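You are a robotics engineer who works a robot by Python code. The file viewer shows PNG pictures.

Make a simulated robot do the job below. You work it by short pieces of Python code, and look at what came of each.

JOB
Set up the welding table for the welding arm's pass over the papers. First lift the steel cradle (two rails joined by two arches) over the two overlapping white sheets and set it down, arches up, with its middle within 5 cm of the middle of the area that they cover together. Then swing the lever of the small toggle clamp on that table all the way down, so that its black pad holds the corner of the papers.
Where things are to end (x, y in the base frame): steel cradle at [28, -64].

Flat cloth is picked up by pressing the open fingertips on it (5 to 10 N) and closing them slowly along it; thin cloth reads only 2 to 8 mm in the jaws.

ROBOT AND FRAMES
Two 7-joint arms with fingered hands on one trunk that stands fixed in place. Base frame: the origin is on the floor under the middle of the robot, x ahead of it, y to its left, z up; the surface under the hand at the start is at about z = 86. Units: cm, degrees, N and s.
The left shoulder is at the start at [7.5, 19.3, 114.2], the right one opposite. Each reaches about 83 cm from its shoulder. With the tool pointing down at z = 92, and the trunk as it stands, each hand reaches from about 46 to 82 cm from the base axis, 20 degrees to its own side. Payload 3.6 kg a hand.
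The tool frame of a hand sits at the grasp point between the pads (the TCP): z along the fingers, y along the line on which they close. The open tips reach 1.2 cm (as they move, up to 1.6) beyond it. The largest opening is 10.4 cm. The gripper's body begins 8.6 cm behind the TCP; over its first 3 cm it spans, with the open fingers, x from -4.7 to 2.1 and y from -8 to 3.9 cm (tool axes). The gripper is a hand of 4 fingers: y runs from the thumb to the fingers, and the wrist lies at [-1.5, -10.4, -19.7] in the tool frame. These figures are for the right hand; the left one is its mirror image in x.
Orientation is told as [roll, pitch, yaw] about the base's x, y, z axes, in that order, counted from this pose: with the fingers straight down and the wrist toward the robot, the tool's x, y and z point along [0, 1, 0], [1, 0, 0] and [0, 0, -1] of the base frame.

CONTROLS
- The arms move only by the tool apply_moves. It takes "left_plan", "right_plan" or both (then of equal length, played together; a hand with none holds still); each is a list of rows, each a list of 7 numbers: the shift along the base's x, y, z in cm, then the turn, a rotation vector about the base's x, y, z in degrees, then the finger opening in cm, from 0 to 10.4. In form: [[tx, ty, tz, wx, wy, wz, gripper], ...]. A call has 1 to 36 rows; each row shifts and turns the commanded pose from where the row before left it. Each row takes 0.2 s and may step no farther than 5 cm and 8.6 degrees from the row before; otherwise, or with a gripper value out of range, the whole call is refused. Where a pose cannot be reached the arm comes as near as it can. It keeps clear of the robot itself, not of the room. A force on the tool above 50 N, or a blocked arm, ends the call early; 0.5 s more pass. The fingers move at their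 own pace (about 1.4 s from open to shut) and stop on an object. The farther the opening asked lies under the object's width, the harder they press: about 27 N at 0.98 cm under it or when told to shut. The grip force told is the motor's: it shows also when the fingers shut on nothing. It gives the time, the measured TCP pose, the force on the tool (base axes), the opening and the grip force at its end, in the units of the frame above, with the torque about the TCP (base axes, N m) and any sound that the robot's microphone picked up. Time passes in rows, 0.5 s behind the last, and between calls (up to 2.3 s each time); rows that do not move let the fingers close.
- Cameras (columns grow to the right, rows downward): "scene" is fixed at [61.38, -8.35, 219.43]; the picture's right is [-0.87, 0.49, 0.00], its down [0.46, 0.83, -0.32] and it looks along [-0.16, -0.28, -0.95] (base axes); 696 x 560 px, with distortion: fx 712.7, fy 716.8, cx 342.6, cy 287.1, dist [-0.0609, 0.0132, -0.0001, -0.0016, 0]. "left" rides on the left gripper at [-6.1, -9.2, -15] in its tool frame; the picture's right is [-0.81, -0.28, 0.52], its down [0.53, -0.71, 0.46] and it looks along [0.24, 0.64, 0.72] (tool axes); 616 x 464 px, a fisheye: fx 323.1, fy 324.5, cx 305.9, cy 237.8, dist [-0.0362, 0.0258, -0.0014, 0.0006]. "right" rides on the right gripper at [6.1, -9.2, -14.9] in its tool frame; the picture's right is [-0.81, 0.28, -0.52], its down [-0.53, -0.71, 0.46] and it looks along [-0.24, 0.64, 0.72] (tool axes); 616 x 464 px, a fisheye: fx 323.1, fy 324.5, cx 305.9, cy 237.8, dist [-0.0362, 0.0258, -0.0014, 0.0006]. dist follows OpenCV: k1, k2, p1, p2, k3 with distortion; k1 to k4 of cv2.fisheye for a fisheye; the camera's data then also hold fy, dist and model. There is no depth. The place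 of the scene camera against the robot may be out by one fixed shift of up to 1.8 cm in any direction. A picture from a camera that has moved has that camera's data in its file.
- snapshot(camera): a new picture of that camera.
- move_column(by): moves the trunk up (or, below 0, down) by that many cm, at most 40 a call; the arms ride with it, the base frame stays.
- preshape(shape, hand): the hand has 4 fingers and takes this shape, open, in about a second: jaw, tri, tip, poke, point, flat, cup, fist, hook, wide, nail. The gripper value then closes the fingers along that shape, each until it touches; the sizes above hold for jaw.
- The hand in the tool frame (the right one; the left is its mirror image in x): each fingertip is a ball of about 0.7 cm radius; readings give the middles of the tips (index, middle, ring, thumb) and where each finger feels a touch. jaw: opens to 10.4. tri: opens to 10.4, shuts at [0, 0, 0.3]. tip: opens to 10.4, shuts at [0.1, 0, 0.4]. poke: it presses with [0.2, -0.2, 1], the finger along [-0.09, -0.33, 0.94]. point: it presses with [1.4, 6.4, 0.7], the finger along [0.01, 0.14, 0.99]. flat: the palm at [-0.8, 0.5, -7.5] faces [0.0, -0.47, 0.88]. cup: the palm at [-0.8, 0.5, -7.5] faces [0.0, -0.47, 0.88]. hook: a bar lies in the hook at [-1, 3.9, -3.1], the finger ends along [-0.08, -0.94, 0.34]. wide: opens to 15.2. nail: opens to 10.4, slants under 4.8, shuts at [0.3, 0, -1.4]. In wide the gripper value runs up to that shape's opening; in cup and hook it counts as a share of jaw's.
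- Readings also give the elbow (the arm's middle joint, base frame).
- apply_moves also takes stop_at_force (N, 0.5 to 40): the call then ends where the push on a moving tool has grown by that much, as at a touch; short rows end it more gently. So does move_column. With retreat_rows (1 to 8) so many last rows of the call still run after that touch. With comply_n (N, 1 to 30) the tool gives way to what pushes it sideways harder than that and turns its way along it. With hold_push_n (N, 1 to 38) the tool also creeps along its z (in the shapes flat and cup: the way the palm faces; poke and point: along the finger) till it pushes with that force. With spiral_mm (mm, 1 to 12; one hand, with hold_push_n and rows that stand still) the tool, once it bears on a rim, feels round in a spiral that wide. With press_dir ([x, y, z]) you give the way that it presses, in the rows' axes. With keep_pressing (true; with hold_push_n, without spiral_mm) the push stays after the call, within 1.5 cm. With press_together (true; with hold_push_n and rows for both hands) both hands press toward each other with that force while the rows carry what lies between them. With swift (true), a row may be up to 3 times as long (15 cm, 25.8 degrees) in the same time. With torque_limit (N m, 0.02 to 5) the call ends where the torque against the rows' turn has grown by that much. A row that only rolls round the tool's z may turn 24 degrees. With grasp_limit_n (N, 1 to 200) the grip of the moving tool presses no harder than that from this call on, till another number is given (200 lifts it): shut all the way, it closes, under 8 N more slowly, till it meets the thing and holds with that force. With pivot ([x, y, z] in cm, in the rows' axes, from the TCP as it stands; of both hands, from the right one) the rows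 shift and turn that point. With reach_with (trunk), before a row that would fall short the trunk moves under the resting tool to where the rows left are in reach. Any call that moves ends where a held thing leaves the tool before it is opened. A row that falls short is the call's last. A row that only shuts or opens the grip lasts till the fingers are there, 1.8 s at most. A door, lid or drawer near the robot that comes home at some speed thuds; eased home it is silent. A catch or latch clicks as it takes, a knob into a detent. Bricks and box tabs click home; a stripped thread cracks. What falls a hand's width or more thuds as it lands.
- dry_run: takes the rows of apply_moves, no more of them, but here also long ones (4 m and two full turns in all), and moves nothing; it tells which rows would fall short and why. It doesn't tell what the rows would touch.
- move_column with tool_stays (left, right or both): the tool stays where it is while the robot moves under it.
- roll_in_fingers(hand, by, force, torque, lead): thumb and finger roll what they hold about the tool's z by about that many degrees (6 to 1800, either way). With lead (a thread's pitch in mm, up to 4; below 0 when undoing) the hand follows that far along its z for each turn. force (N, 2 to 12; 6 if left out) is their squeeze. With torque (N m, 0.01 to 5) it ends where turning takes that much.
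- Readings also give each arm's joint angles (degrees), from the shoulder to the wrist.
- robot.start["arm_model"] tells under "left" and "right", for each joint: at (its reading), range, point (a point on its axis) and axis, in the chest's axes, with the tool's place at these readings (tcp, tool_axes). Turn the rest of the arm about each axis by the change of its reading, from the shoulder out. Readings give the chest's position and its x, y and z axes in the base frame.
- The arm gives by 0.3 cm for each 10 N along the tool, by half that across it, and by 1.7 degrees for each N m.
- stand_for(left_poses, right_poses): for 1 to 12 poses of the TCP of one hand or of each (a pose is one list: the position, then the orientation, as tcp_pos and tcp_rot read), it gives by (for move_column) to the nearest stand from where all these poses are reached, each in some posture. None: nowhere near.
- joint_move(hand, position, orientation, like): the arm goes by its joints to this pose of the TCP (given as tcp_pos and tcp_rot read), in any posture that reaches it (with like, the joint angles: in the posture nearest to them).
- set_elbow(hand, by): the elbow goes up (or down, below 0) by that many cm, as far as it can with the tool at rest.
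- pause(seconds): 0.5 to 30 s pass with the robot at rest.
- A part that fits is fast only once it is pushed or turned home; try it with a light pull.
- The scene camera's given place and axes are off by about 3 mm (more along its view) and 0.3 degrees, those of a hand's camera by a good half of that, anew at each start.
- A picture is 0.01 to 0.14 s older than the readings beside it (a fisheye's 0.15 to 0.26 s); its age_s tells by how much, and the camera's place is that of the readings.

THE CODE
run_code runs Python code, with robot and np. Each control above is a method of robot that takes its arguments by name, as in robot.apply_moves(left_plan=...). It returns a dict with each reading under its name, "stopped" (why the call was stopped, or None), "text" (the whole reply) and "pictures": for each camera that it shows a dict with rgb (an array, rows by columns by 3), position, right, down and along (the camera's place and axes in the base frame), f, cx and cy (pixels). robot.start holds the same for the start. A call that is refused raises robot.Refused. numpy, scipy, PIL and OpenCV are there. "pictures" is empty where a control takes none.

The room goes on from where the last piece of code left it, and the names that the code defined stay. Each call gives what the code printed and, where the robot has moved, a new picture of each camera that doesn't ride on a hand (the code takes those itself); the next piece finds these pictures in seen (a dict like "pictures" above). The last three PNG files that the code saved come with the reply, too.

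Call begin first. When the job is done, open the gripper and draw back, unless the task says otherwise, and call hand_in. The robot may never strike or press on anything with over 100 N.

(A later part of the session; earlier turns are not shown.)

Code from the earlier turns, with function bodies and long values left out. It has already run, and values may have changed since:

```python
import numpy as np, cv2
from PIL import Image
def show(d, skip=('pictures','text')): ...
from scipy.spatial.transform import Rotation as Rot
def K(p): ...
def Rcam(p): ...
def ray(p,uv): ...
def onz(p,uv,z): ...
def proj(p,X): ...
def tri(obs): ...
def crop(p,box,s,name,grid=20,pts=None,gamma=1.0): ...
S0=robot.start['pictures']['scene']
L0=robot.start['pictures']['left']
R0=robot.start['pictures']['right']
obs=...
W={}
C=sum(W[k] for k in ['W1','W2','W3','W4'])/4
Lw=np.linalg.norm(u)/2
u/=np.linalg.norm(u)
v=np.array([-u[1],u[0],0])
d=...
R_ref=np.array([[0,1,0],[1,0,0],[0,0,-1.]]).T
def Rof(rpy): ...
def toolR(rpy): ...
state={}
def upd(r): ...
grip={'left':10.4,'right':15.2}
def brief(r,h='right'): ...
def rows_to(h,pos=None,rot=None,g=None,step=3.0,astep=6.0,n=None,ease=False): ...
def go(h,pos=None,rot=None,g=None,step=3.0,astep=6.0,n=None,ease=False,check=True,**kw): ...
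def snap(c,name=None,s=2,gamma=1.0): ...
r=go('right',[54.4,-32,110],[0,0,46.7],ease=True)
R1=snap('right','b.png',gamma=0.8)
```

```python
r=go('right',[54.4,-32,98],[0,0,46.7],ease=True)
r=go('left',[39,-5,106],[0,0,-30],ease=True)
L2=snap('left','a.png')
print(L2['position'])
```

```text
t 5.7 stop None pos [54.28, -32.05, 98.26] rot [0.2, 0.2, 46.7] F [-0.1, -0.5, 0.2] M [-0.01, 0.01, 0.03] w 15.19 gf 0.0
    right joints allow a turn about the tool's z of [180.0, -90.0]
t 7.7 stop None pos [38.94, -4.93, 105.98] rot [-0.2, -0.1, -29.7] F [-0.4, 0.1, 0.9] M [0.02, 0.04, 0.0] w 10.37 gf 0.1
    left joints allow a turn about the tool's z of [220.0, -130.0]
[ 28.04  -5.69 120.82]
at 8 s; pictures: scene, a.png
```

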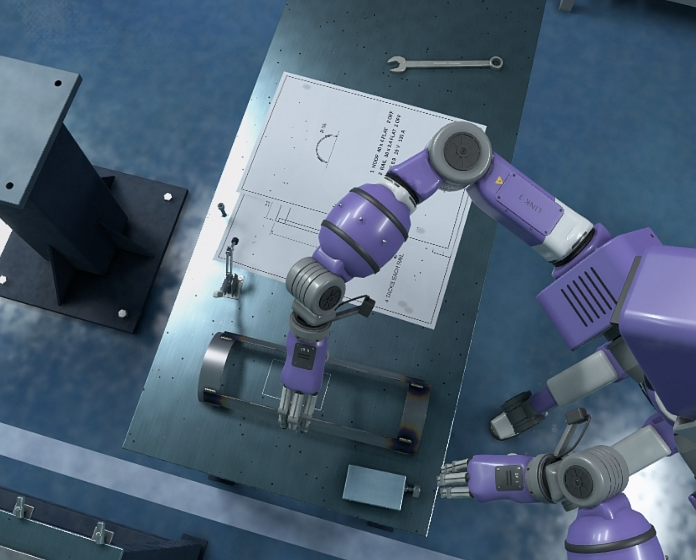

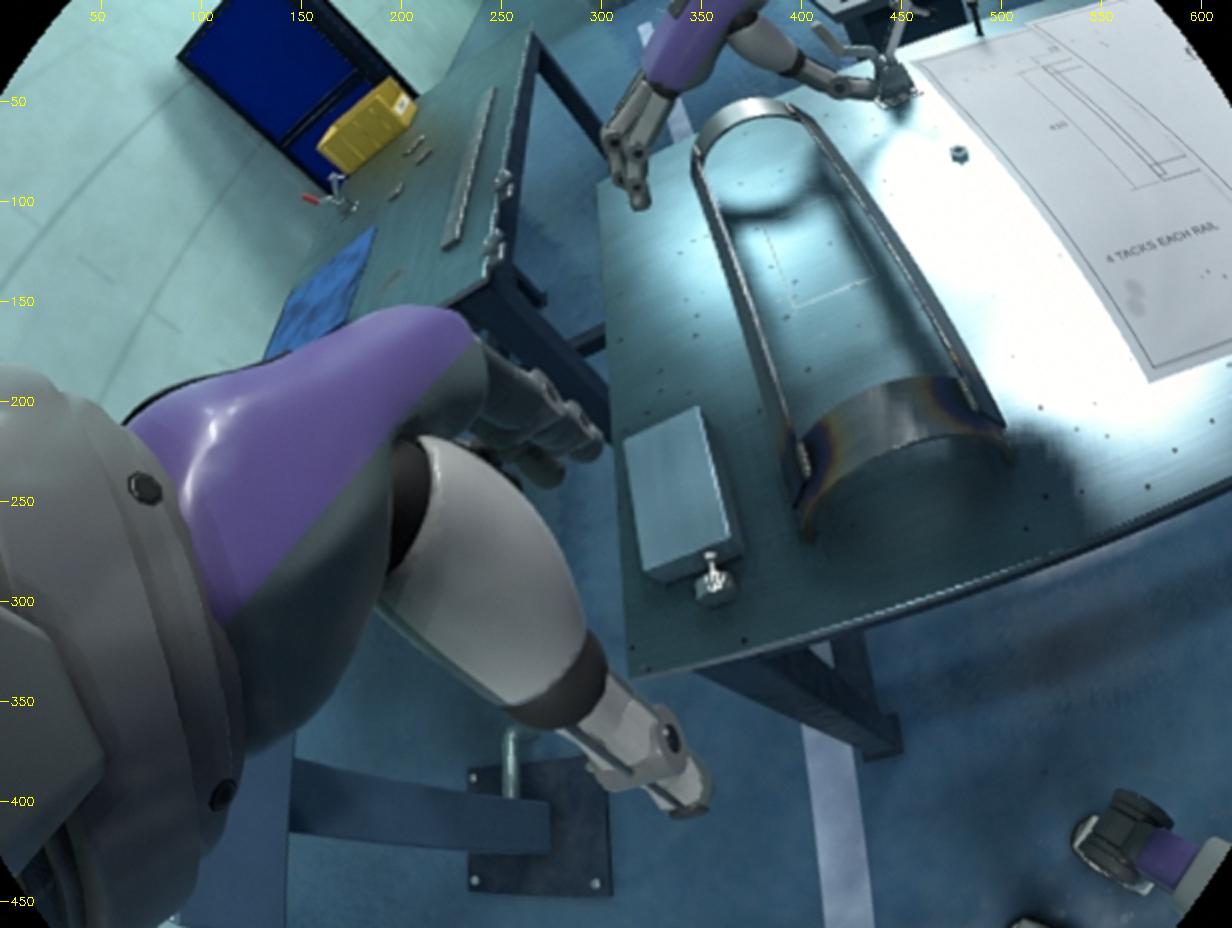

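```python
def rect(p,O,ax,ay,xr,yr,s,name=None,grid=1,gamma=1.0,pts=None):
    # ax right, ay up
    xs=np.arange(xr[0],xr[1],1/s); ys=np.arange(yr[1],yr[0],-1/s)
    X,Y=np.meshgrid(xs,ys)
    P=np.array(O)+X[...,None]*np.array(ax)+Y[...,None]*np.array(ay)
    uv=proj(p,P.reshape(-1,3)).reshape(X.shape+(2,)).astype(np.float32)
    im=cv2.remap(p['rgb'],uv[...,0],uv[...,1],cv2.INTER_CUBIC)
    if gamma!=1: im=(255*(im/255.)**gamma).astype(np.uint8)
    im=np.ascontiguousarray(im)
    if grid:
        ov=im.copy()
        for x in np.arange(np.ceil(xr[0]/grid)*grid,xr[1],grid):
            c=int(round((x-xr[0])*s)); cv2.line(ov,(c,0),(c,im.shape[0]),(255,255,0),1)
        for y in np.arange(np.ceil(yr[0]/grid)*grid,yr[1],grid):
            c=int(round((yr[1]-y)*s)); cv2.line(ov,(0,c),(im.shape[1],c),(255,255,0),1)
        im=cv2.addWeighted(ov,0.25,im,0.75,0)
        for x in np.arange(np.ceil(xr[0]/grid)*grid,xr[1],grid):
            c=int(round((x-xr[0])*s)); cv2.putText(im,'%g'%x,(c+2,12),0,0.4,(255,60,60),1)
        for y in np.arange(np.ceil(yr[0]/grid)*grid,yr[1],grid):
            c=int(round((yr[1]-y)*s)); cv2.putText(im,'%g'%y,(2,c-2),0,0.4,(255,60,60),1)
    if pts is not None:
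        for a,b in pts: cv2.circle(im,(int((a-xr[0])*s),int((yr[1]-b)*s)),3,(255,0,0),-1)
    if name: Image.fromarray(im).save(name)
    return im
r=go('left',[40,-9,105],[0,-25,-30],ease=True)
L3=snap('left','a.png')
def handrect(p,name=None,x=0):
    T=toolR(state['right_tcp_rot']); O=np.array(state['right_tcp_pos'])+x*T[:,0]
    return rect(p,O,-T[:,1],-T[:,2],(-12,12),(-4,12),40,name,gamma=0.7)
handrect(L3,'b.png')
r=go('right',g=12.0,n=4); print(r['right_fingertips'])
L4=snap('left'); handrect(L4,'c.png');
```

```text
t 9.4 stop None pos [40.13, -9.05, 105.02] rot [0.3, -25.1, -30.3] F [0.4, 0.4, -0.2] M [-0.03, 0.0, 0.02] w 10.37 gf 0.1
    left joints allow a turn about the tool's z of [250.0, -80.0]
t 11.2 stop None pos [54.27, -31.95, 98.27] rot [0.2, 0.2, 46.7] F [-0.8, 0.4, -0.1] M [0.01, 0.0, -0.01] w 11.83 gf 0.1
    left_mean force [0.03, -0.1, 0.09]
    right_mean force [0.04, -0.03, -0.05]
    right joints allow a turn about the tool's z of [180.0, -90.0]
[[0.63, 6.68, -0.12], [-1.15, 6.74, 0.05], [-2.8, 6.75, -0.37], [0.01, -6.68, -0.22]]
at 11 s; pictures: scene, a.png, b.png, c.png
```

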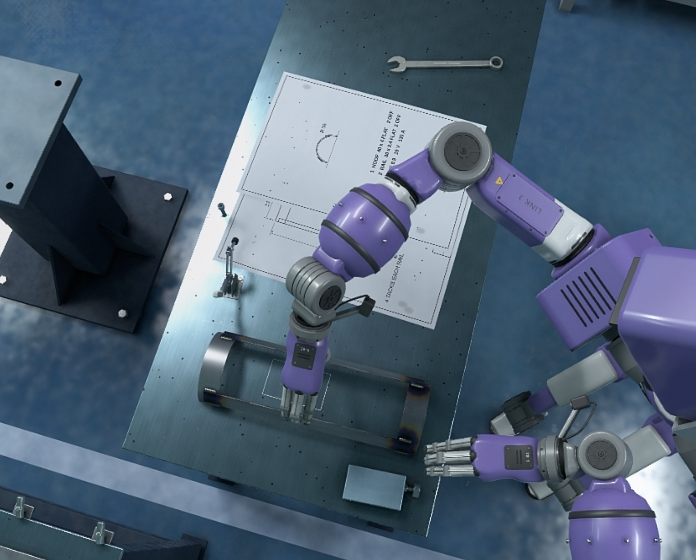

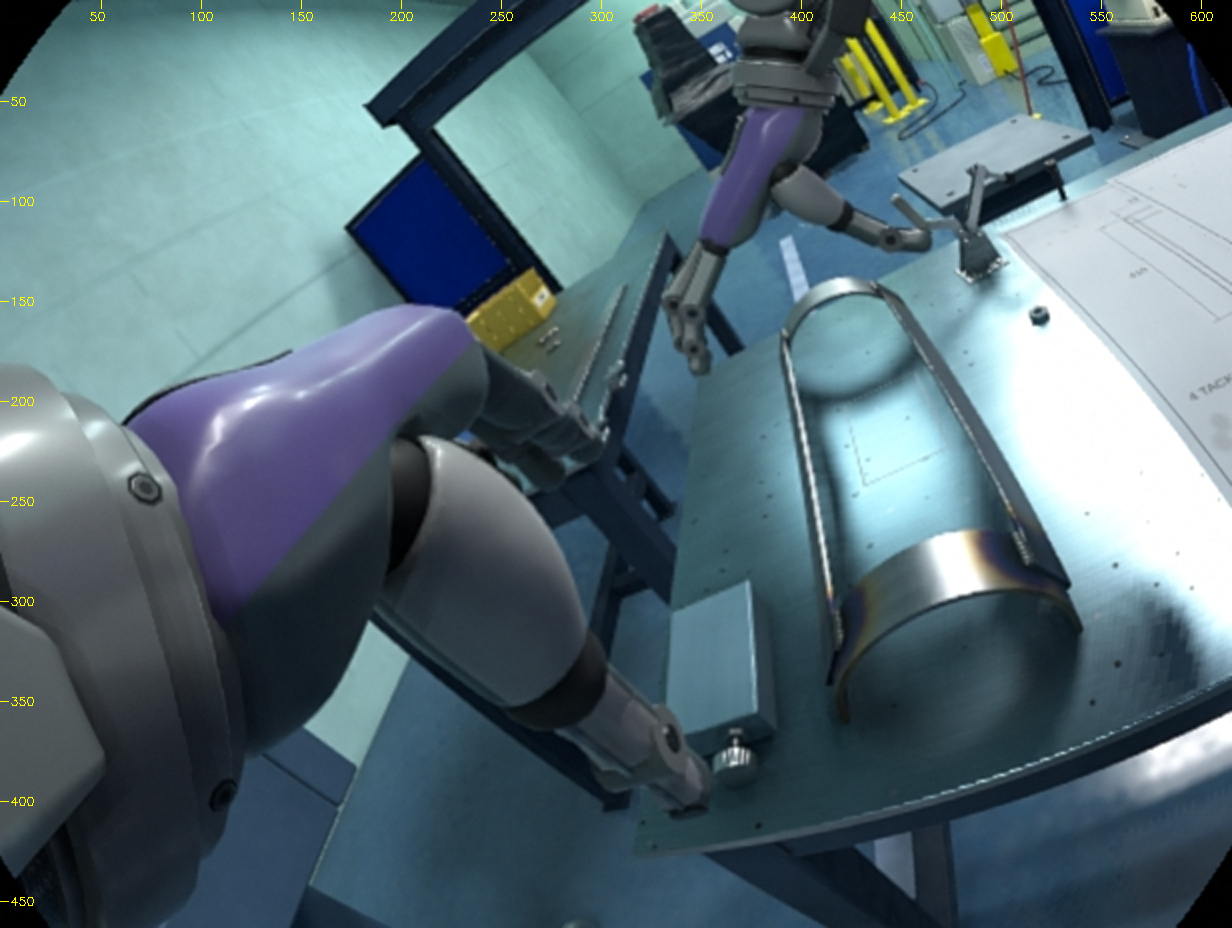

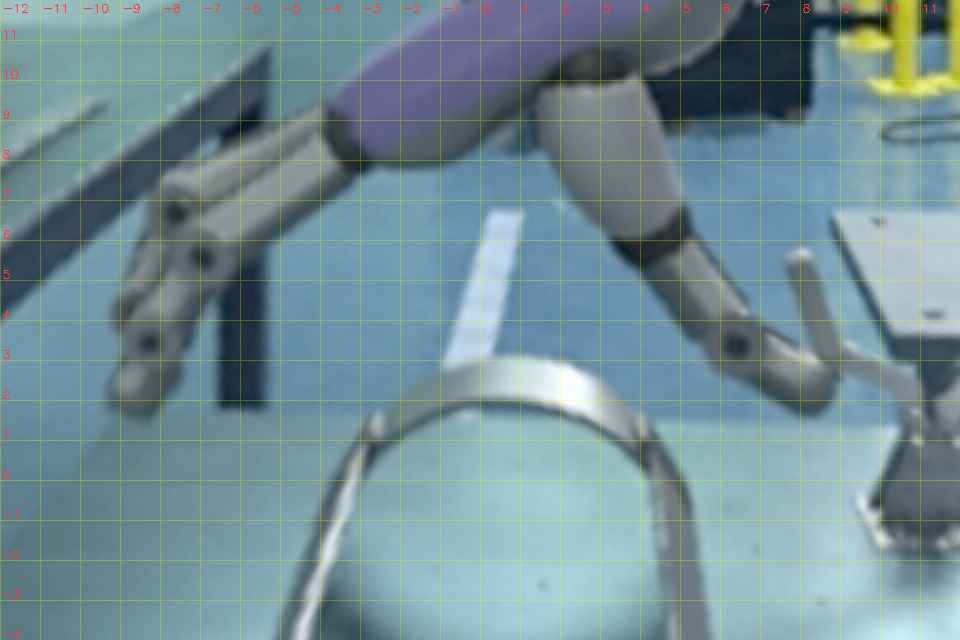

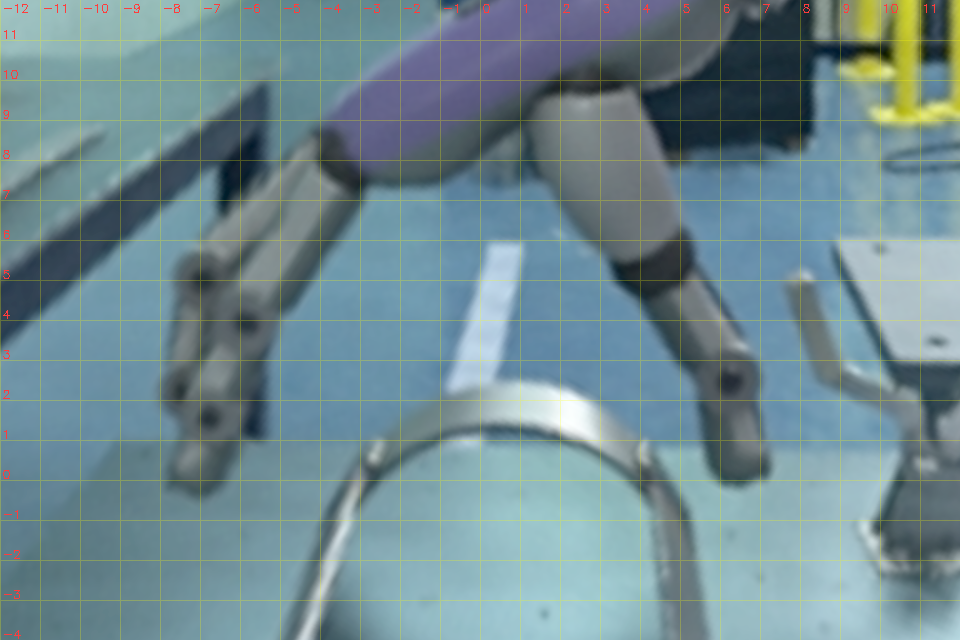

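```python
r=go('right',g=15.2,n=4)
C0=np.array([54.45,-32.05,86.0])
Z=np.array([0,0,1.])
rect(L4,C0-20.3*u,-v,Z,(-9,9),(-2,9),60,'a.png',gamma=0.6)
im1=rect(R1,C0+5*Z,u,v,(-23,23),(-9,9),28,None,gamma=0.6)
im2=rect(L4,C0+5*Z,u,v,(-23,23),(-9,9),28,None,gamma=0.6)
Image.fromarray(np.vstack([im1,im2])).save('b.png')
```

```text
t 12.8 stop None pos [54.27, -31.95, 98.27] rot [0.2, 0.2, 46.7] F [0.3, 0.9, 0.5] M [-0.01, 0.0, 0.02] w 15.14 gf 0.0
    left_mean force [0.06, -0.04, -0.02]
    right_mean force [-0.16, 0.13, 0.06]
    right joints allow a turn about the tool's z of [180.0, -90.0]
at 13 s; pictures: scene, a.png, b.png
```

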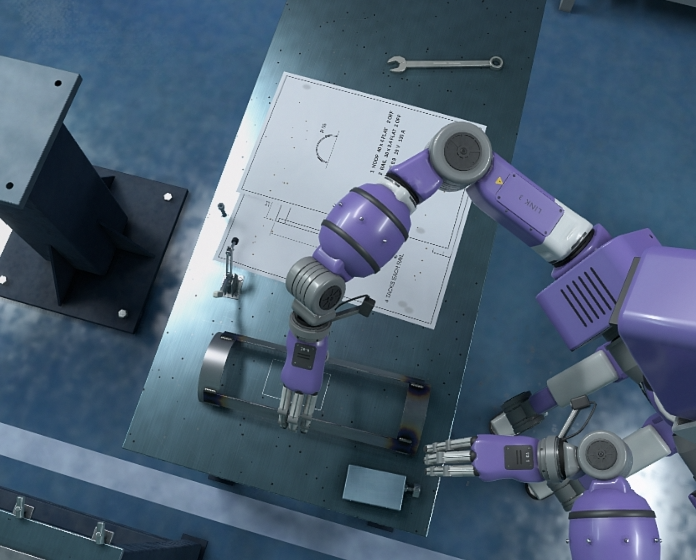

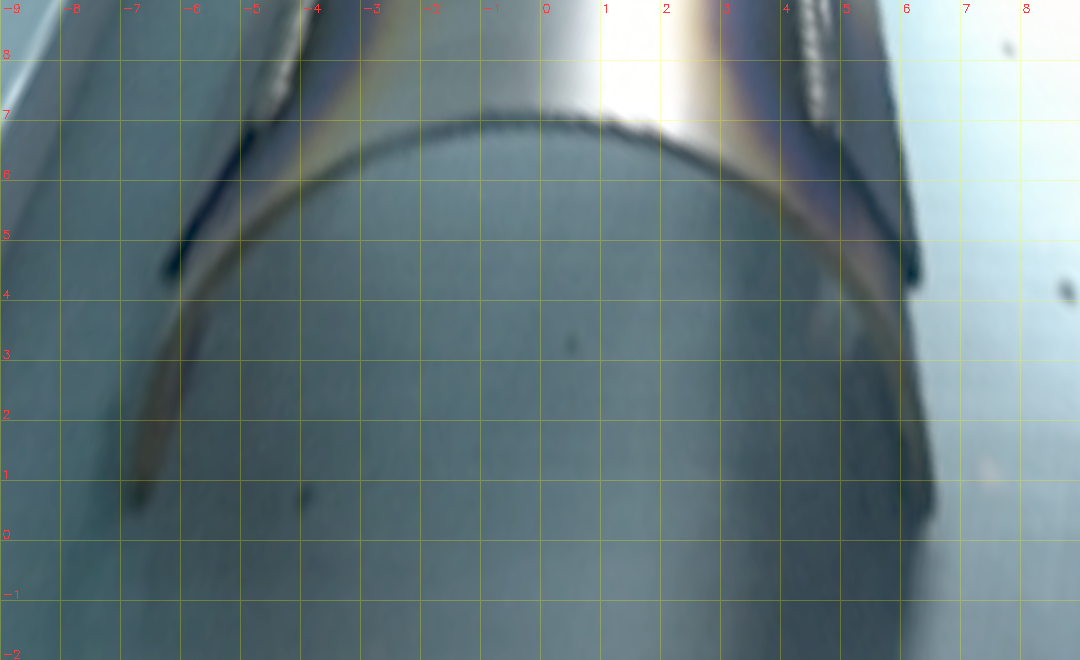

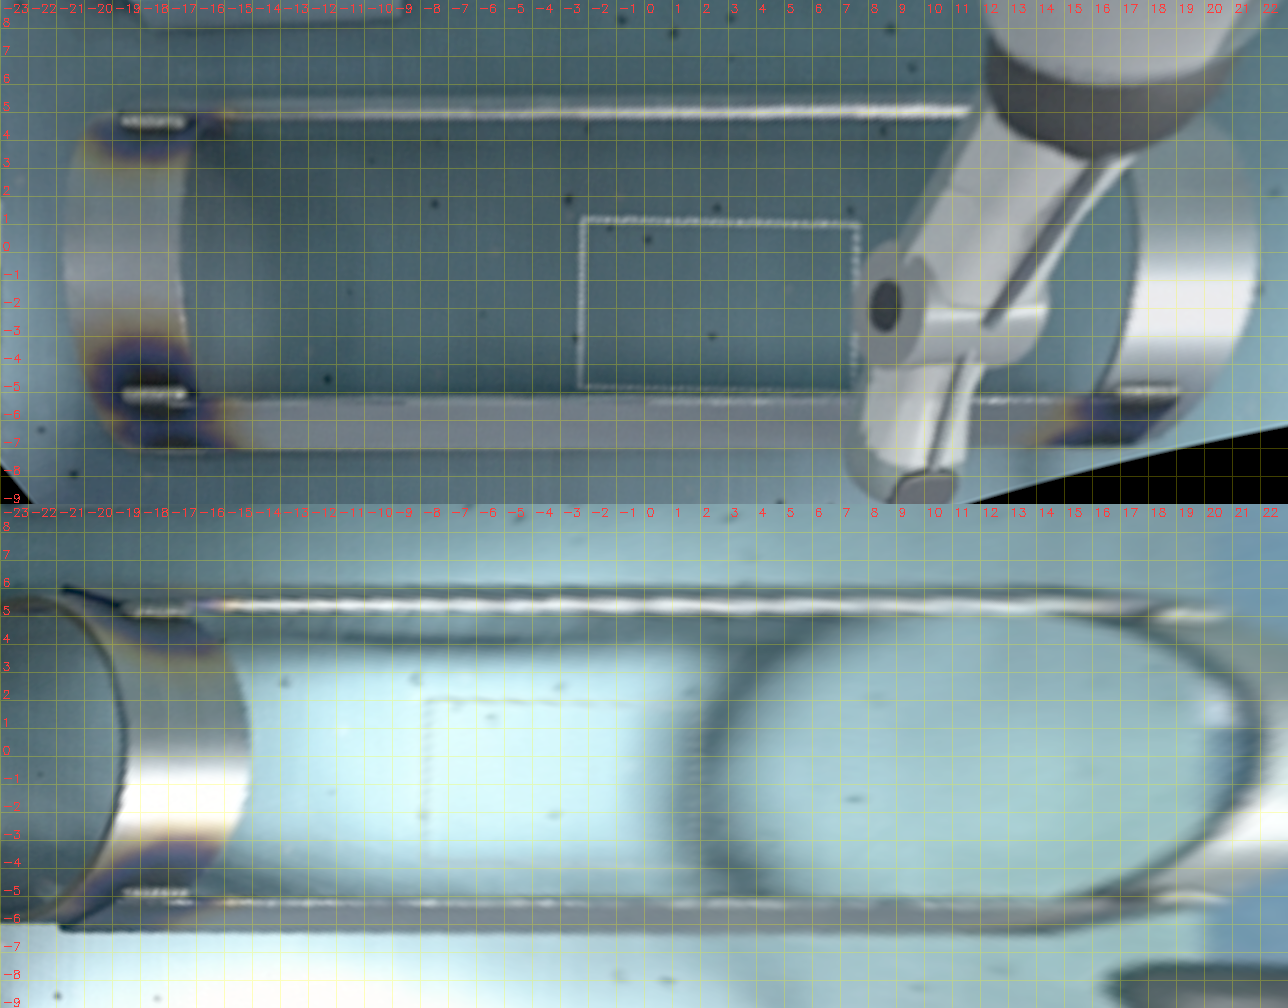

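```python
Cc=C0-0.15*u-0.1*v
G=Cc-0.3*u-0.6*v
r=go('right',G+6.5*Z,[0,0,46.7],ease=True,step=2)
r=go('right',G+1.0*Z,[0,0,46.7],step=0.4,stop_at_force=3)
print(r['text'])
L5=snap('left','a.png'); handrect(L5,'b.png'); R5=snap('right','c.png',gamma=0.7)
```

```text
t 14.1 stop None pos [53.74, -32.19, 92.34] rot [-0.1, -0.4, 46.8] F [-0.4, -0.3, -0.5] M [0.0, 0.01, 0.04] w 15.14 gf 0.2
    right joints allow a turn about the tool's z of [20.0, -110.0]
t 17.2 stop None pos [53.66, -32.24, 87.11] rot [-0.3, 0.3, 46.6] F [-0.6, -0.9, 2.3] M [-0.09, 0.03, -0.02] w 15.14 gf 0.1
    right_touch [None, None, None, [-0.27, -4.69, -3.86]]
    right joints allow a turn about the tool's z of [10.0, -100.0]
clock: 17.2
left_tcp_pos: [40.09, -9.04, 105.04]
left_tcp_rot: [0.3, -25.1, -30.3]
left_contact_force: [0.0, 0.7, -0.8]
left_moment: [-0.01, -0.03, 0.03]
left_gripper_width: 10.37
left_grasp_force: 0.1
left_shape: jaw
left_fingertips: [[-0.64, 5.81, 0.25], [1.11, 5.92, 0.38], [2.84, 6.01, 0.03], [0.03, -5.92, 0.25]]
left_joint angles: [128.8, 20.7, -85.5, 140.6, 39.0, -89.2, 90.9]
left_elbow: [37.51, 27.89, 118.6]
right_tcp_pos: [53.66, -32.24, 87.11]
right_tcp_rot: [-0.3, 0.3, 46.6]
right_contact_force: [-0.6, -0.9, 2.3]
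right_moment: [-0.09, 0.03, -0.02]
right_gripper_width: 15.14
right_grasp_force: 0.1
right_shape: wide
right_fingertips: [[0.66, 8.28, -1.42], [-1.15, 8.32, -1.33], [-2.8, 8.33, -1.68], [-0.05, -8.38, -1.46]]
right_touch: [-, -, -, [-0.27, -4.69, -3.86]]
right_joint angles: [-34.6, 114.0, 42.6, 92.0, 127.8, -35.4, -45.6]
right_elbow: [21.52, -47.24, 118.12]
right joints allow a turn about the tool's z of: [10.0, -100.0]
trunk travel left (down, up): [-37.5, 16.1]
chest position: [5.67, -0.05, 114.89]
chest axes: [[0.8642, 0.0, -0.5031], [0.0, 1.0, 0.0], [0.5031, 0.0, 0.8642]]
at 17 s; pictures: scene, a.png, b.png, c.png
```

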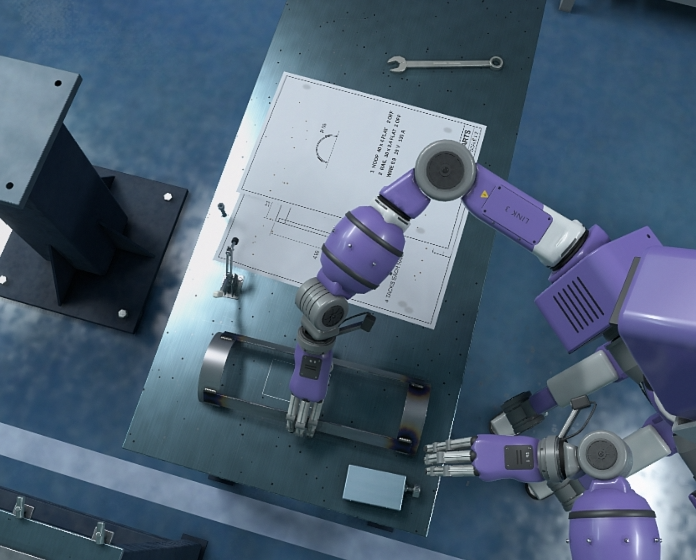

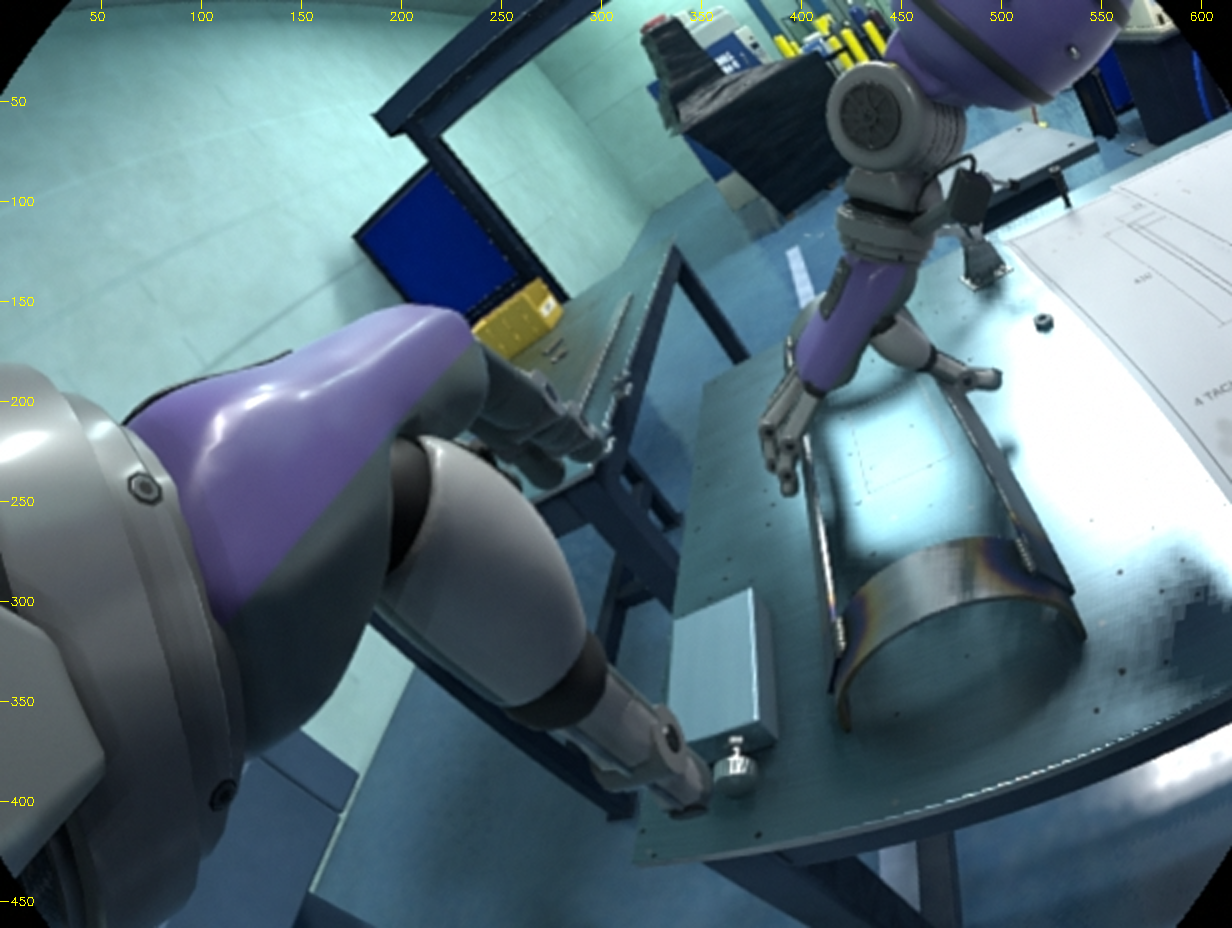

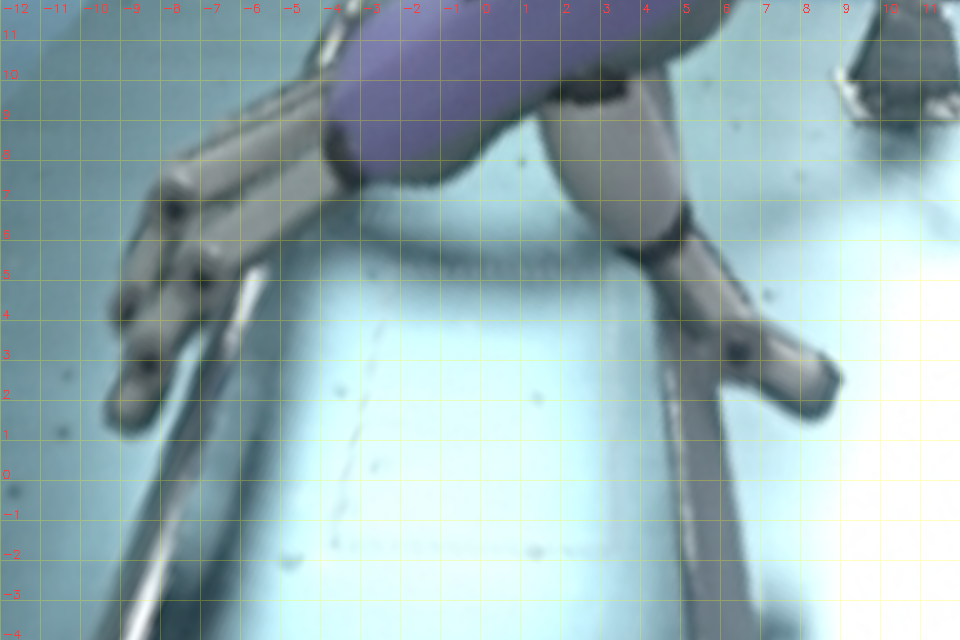

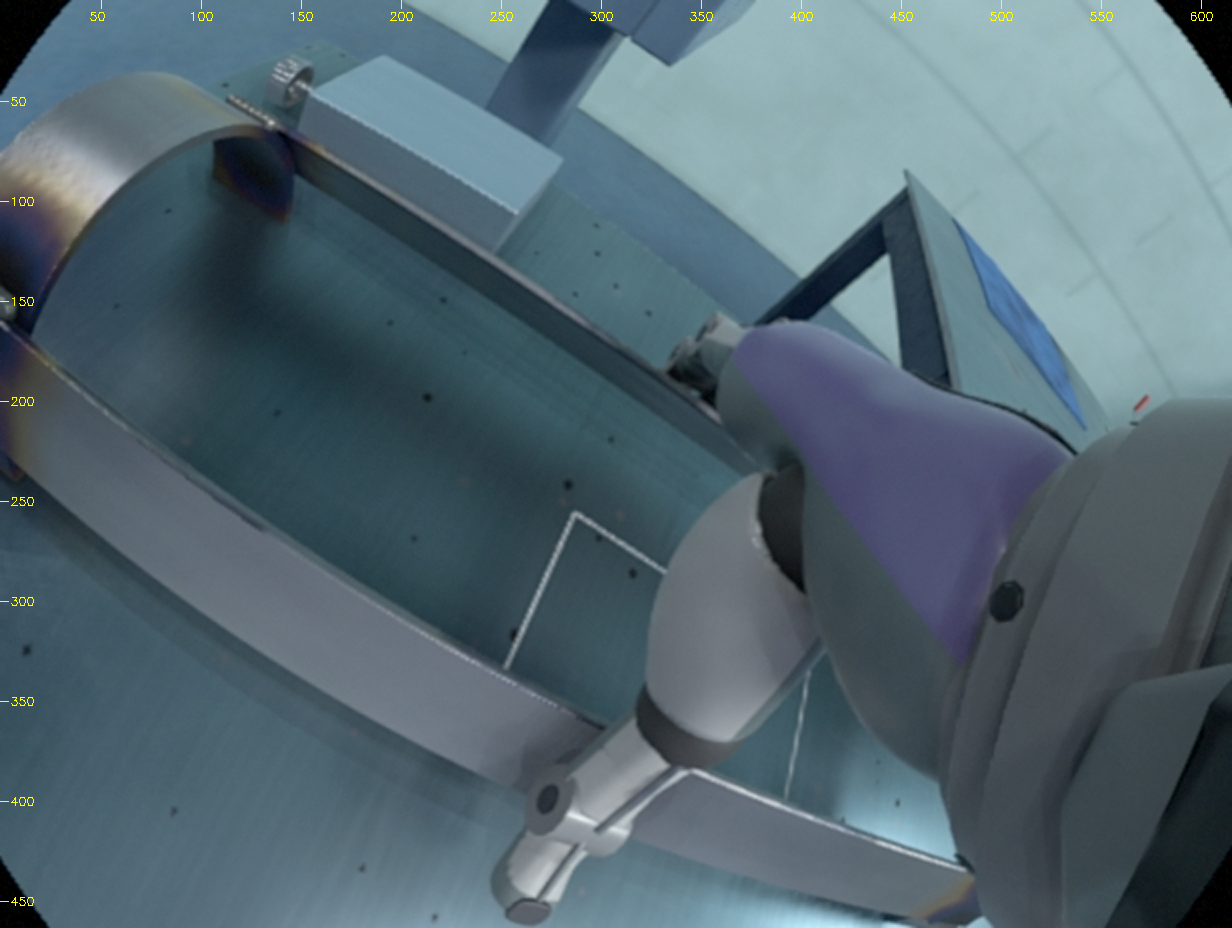

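```python
piv=-4.69*v+3.86*Z
w=-3*u/4
r=upd(robot.apply_moves(right_plan=[[0,0,0,*map(float,w),15.2]]*4,pivot=list(map(float,piv)),stop_at_force=6)); brief(r)
r=go('right',g=13.6,n=4); print(r['right_fingertips'])
r=go('right',g=11.0,n=5); print(r['right_fingertips'])
L6=snap('left'); handrect(L6,'b.png'); R6=snap('right','c.png',gamma=0.7)
```

```text
t 18.4 stop None pos [53.39, -32.36, 87.01] rot [0.0, 2.8, 46.7] F [-1.4, 0.0, 0.7] M [0.0, -0.1, -0.03] w 15.14 gf 0.0
    right_touch [[0.71, 7.55, -1.77], None, None, [-0.3, -4.72, -3.73]]
    right joints allow a turn about the tool's z of [20.0, -90.0]
t 19.6 stop None pos [53.47, -32.38, 87.13] rot [0.0, 2.9, 46.8] F [-0.7, -0.8, 4.1] M [0.08, 0.04, 0.14] w 14.53 gf 26.6
    left_mean force [-0.41, 0.14, 0.26]
    right_mean force [-0.77, -0.2, 2.86]
    right_touch [[0.62, 7.63, -1.6], [-1.09, 7.67, -1.57], [-2.75, 7.52, -1.58], [-0.15, -4.76, -3.62]]
    right joints allow a turn about the tool's z of [20.0, -90.0]
[[0.6, 8.15, -1.29], [-1.08, 7.88, -0.96], [-2.8, 7.96, -1.33], [0.01, -7.7, -0.88]]
t 20.8 stop None pos [53.57, -32.41, 87.12] rot [-0.1, 2.6, 46.6] F [0.5, 1.2, 4.2] M [0.09, -0.11, -0.06] w 14.44 gf 26.9
    left_mean force [0.03, 0.11, -0.19]
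    right_mean force [-0.68, -0.01, 4.62]
    right_touch [[0.67, 7.53, -1.66], [-1.03, 7.54, -1.56], [-2.83, 7.54, -1.56], [-0.32, -4.76, -3.57]]
    right joints allow a turn about the tool's z of [20.0, -90.0]
[[0.58, 8.0, -1.18], [-1.08, 7.88, -0.96], [-2.79, 8.04, -1.29], [0.09, -7.78, -1.05]]
at 21 s; pictures: scene, b.png, c.png
```

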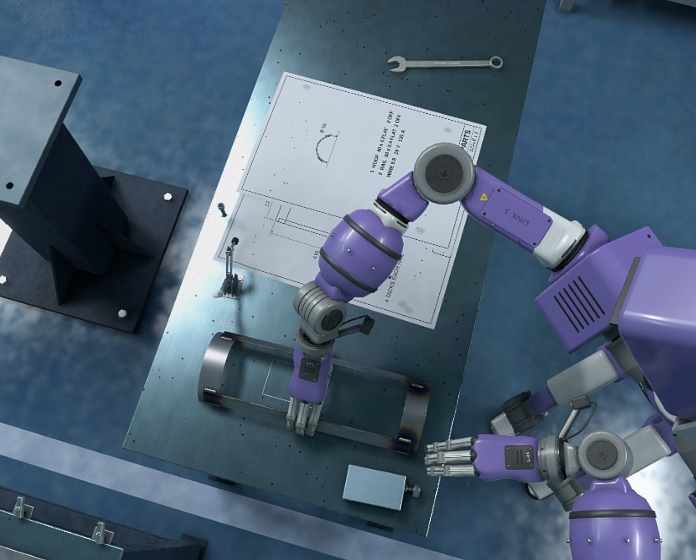

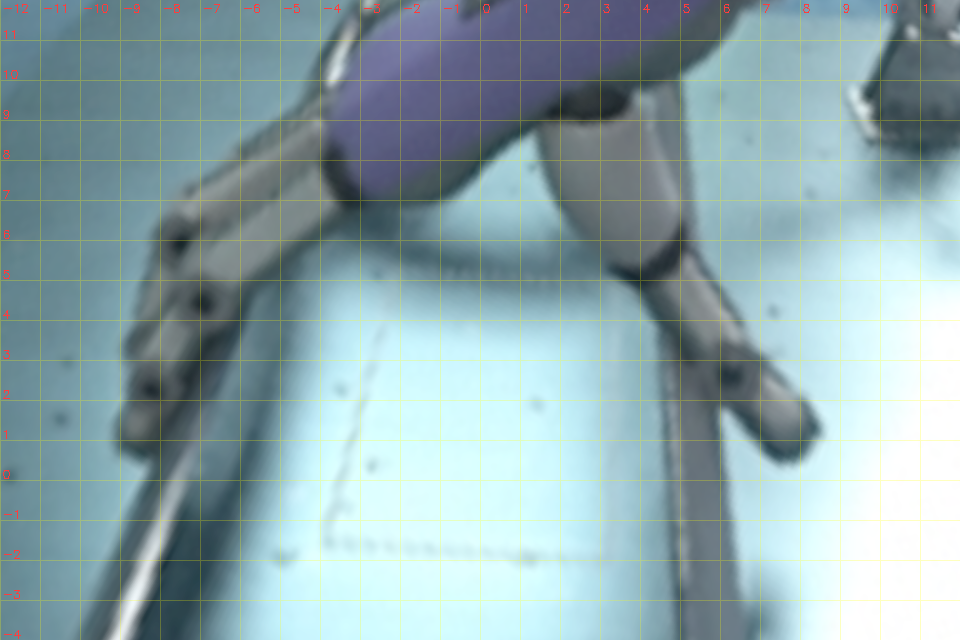

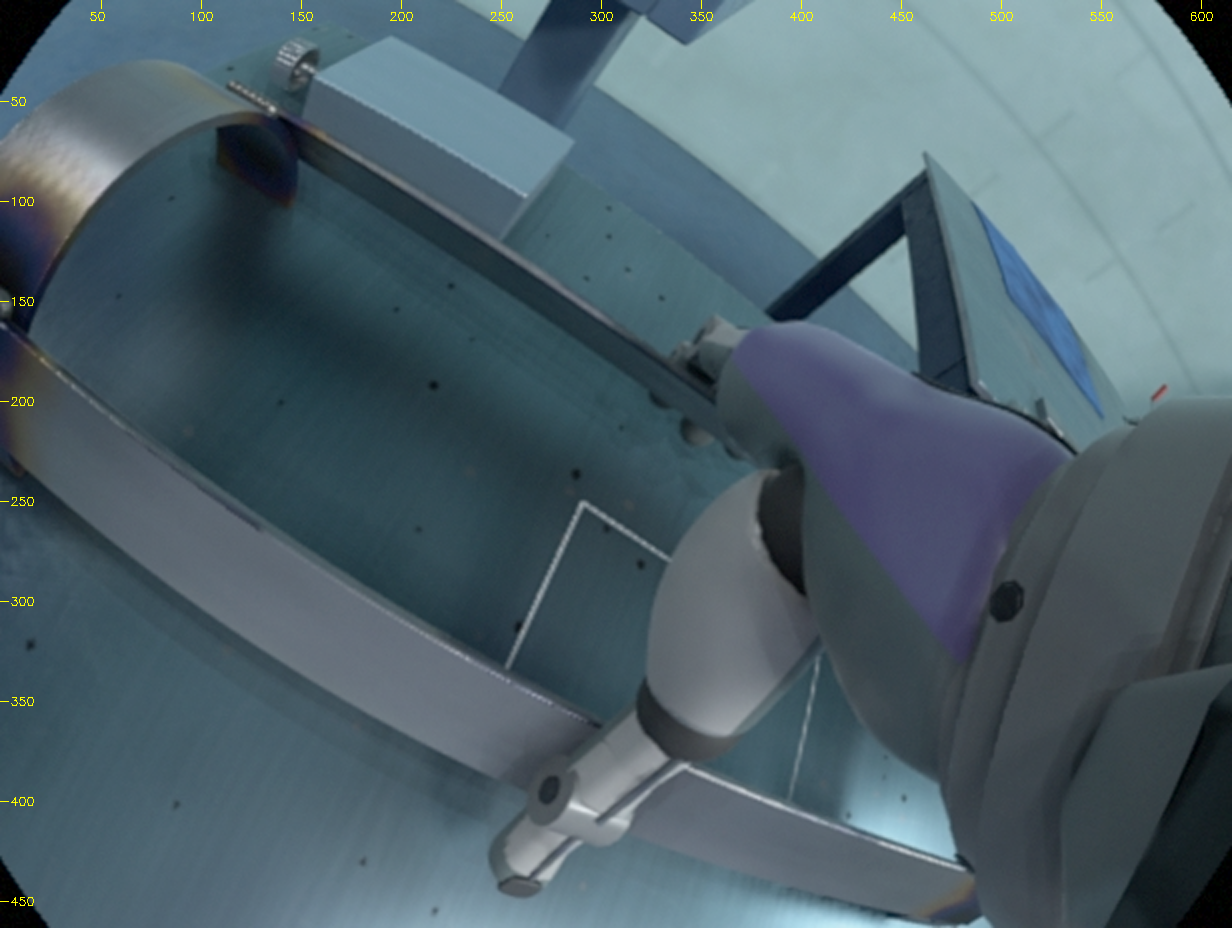

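```python
grip['right']=11.0
r=upd(robot.apply_moves(right_plan=[[0,0,0.15,0,0,0,11.0]]*10+[[0,0,0,0,0,0,11.0]]*3)); brief(r); print(r['right_fingertips'])
r=upd(robot.pause(seconds=1.0)); brief(r)
L7=snap('left','a.png'); R7=snap('right','c.png',gamma=0.7)
```

```text
t 23.8 stop None pos [53.66, -32.38, 88.19] rot [0.3, 3.9, 46.8] F [2.6, 1.0, -1.7] M [-0.41, 0.51, 0.01] w 12.72 gf 27.8
    left_mean force [0.2, 0.31, 0.2]
    right_mean force [1.41, 1.18, -2.57]
    right_touch [[0.62, 6.5, -0.86], [-1.11, 6.44, -0.75], [-2.82, 6.49, -0.78], [0.16, -6.83, -0.23]]
    right joints allow a turn about the tool's z of [20.0, -90.0]
[[0.57, 7.01, -0.46], [-1.08, 6.84, -0.18], [-2.83, 7.0, -0.71], [0.08, -7.24, -0.62]]
t 24.8 stop None pos [53.67, -32.37, 88.22] rot [0.2, 4.0, 46.7] F [2.0, 1.4, -0.7] M [-0.45, 0.54, -0.02] w 12.71 gf 26.8
    left_mean force [0.08, -0.09, 0.0]
    right_mean force [2.44, 1.27, -1.0]
    right_touch [[0.58, 6.53, -0.82], [-1.07, 6.54, -0.79], [-2.89, 6.54, -0.76], [0.1, -6.88, -0.31]]
at 25 s; pictures: scene, a.png, c.png
```

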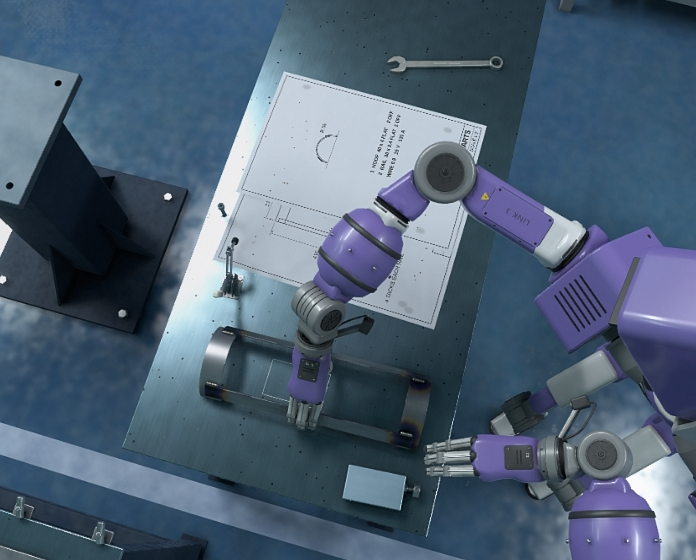

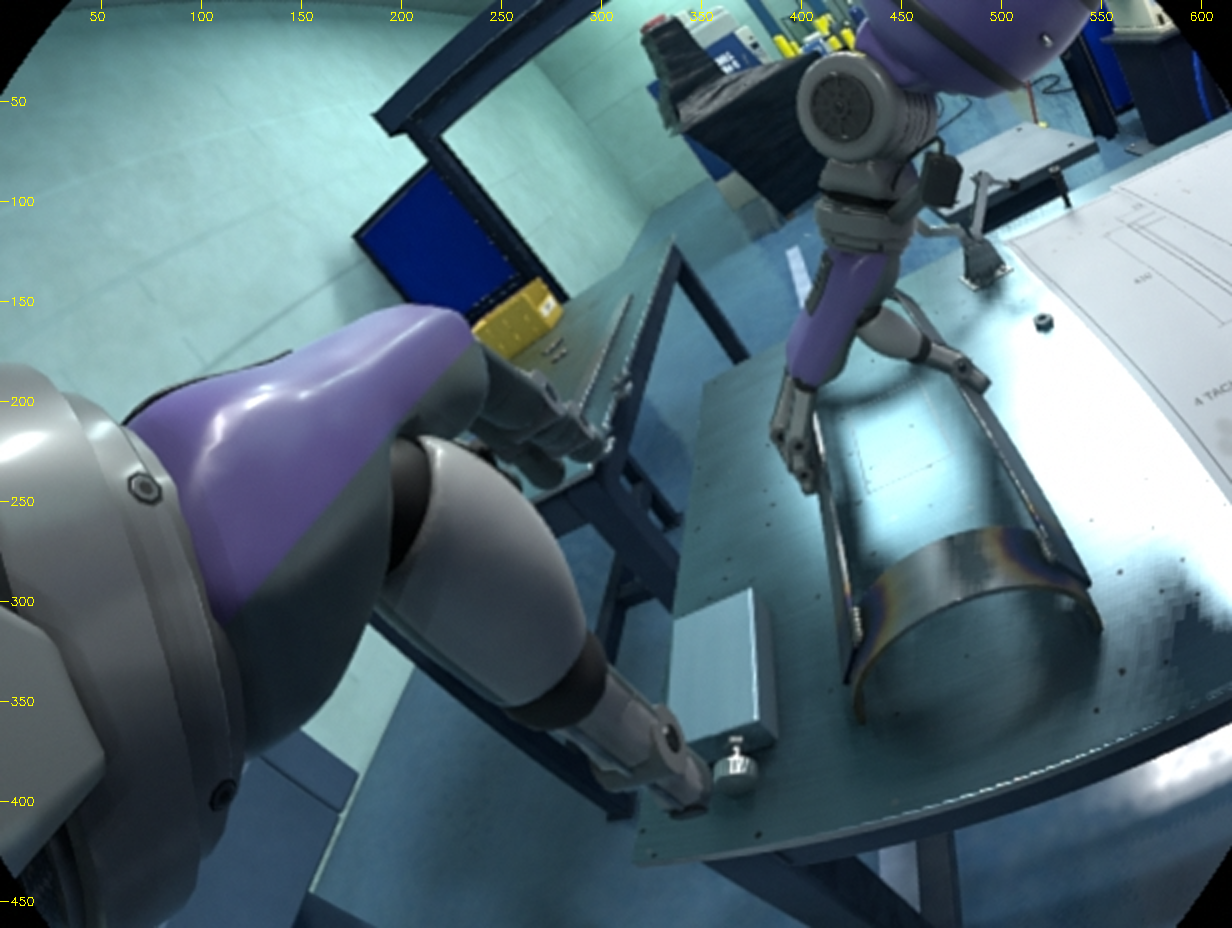

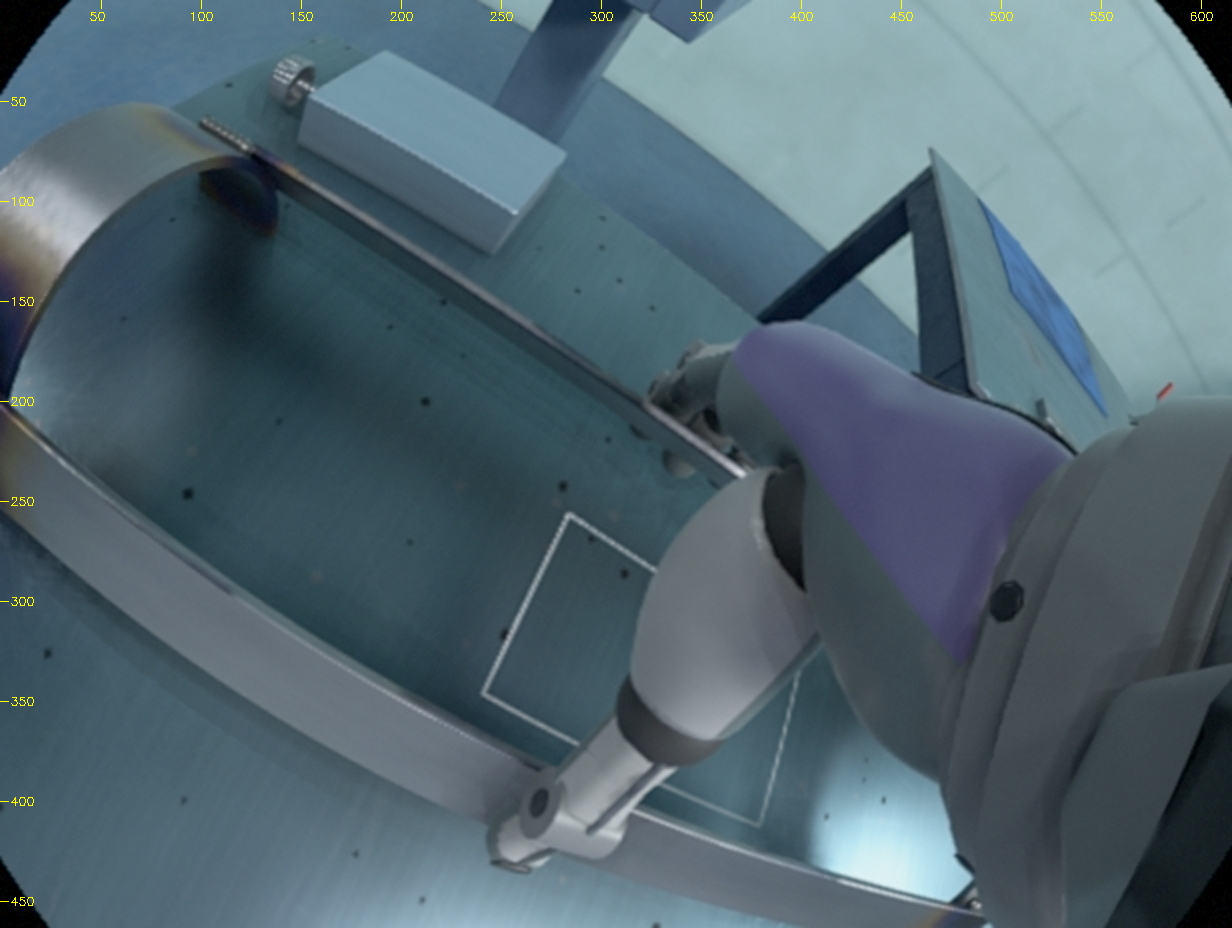

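```python
def shares(r):
    F=np.array(r.get('right_mean force',r['right_contact_force'])); M=np.array(r['right_moment'])
    T=toolR(r['right_tcp_rot']); P=np.array(r['right_tcp_pos'])
    t=r.get('right_touch')
    print('F',F,'Fv %.1f'%(F@v),'Mu %.2f Mv %.2f'%(M@u,M@v),'w',r['right_gripper_width'],'gf',r['right_grasp_force'],'z',P[2])
    print('   touch',t); print('   tips',r['right_fingertips'])
    if t and t[3] and t[1]:
        a=T@np.array(t[1]); b=T@np.array(t[3])
        A=np.array([[1,1],[a@v/100,b@v/100]]); f=np.linalg.solve(A,[F[2],M@u])
        print('   finger z %.2f thumb z %.2f'%(P[2]+a[2],P[2]+b[2]),'load finger, thumb',f)
for i in range(4):
    r=upd(robot.apply_moves(right_plan=[[0,0,0.08,0,0,0,9.0]]*3+[[0,0,0,0,0,0,9.0]]*4)); shares(r)
    if r['stopped']: print(r['stopped']); break
grip['right']=9.0
L7=snap('left','a.png'); R7=snap('right','c.png',gamma=0.7)
```

```text
F [ 0.11  1.28 -3.07] Fv 1.0 Mu -0.50 Mv -0.01 w 12.71 gf 27.0 z 88.44
   touch [[0.74, 6.55, -0.72], [-1.15, 6.5, -0.79], [-2.76, 6.49, -0.82], [0.13, -6.81, -0.34]]
   tips [[0.67, 6.9, -0.54], [-1.11, 6.69, -0.07], [-2.66, 6.9, -0.52], [0.04, -7.27, -0.56]]
   finger z 88.79 thumb z 89.24 load finger, thumb [-5.29  2.22]
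F [ 1.08  0.36 -3.47] Fv 1.0 Mu -0.51 Mv -0.03 w 12.64 gf 27.0 z 88.66
   touch [[0.63, 6.46, -0.65], [-1.11, 6.37, -0.66], [-2.88, 6.36, -0.69], [0.02, -6.78, -0.29]]
   tips [[0.64, 6.94, -0.33], [-1.11, 6.69, -0.07], [-2.68, 6.83, -0.52], [-0.02, -7.24, -0.49]]
   finger z 88.90 thumb z 89.40 load finger, thumb [-5.66  2.19]
F [ 0.3   1.26 -4.3 ] Fv 1.1 Mu -0.40 Mv -0.03 w 12.57 gf 27.1 z 88.85
   touch [[0.67, 6.35, -0.77], [-1.13, 6.3, -0.72], [-2.69, 6.34, -0.68], [-0.03, -6.84, -0.29]]
   tips [[0.64, 6.75, -0.4], [-1.09, 6.61, -0.06], [-2.71, 6.79, -0.41], [-0.02, -7.24, -0.49]]
   finger z 89.17 thumb z 89.57 load finger, thumb [-5.25  0.95]
F [-0.33  0.95 -4.79] Fv 0.5 Mu -0.39 Mv -0.02 w 12.55 gf 27.0 z 89.1
   touch [[0.65, 6.31, -0.65], [-1.15, 6.33, -0.73], [-2.77, 6.34, -0.71], [-0.02, -6.68, -0.45]]
   tips [[0.58, 6.7, -0.42], [-1.07, 6.5, -0.14], [-2.78, 6.64, -0.4], [0.03, -7.24, -0.41]]
   finger z 89.43 thumb z 89.97 load finger, thumb [-5.44  0.65]
at 31 s; pictures: scene, a.png, c.png
```

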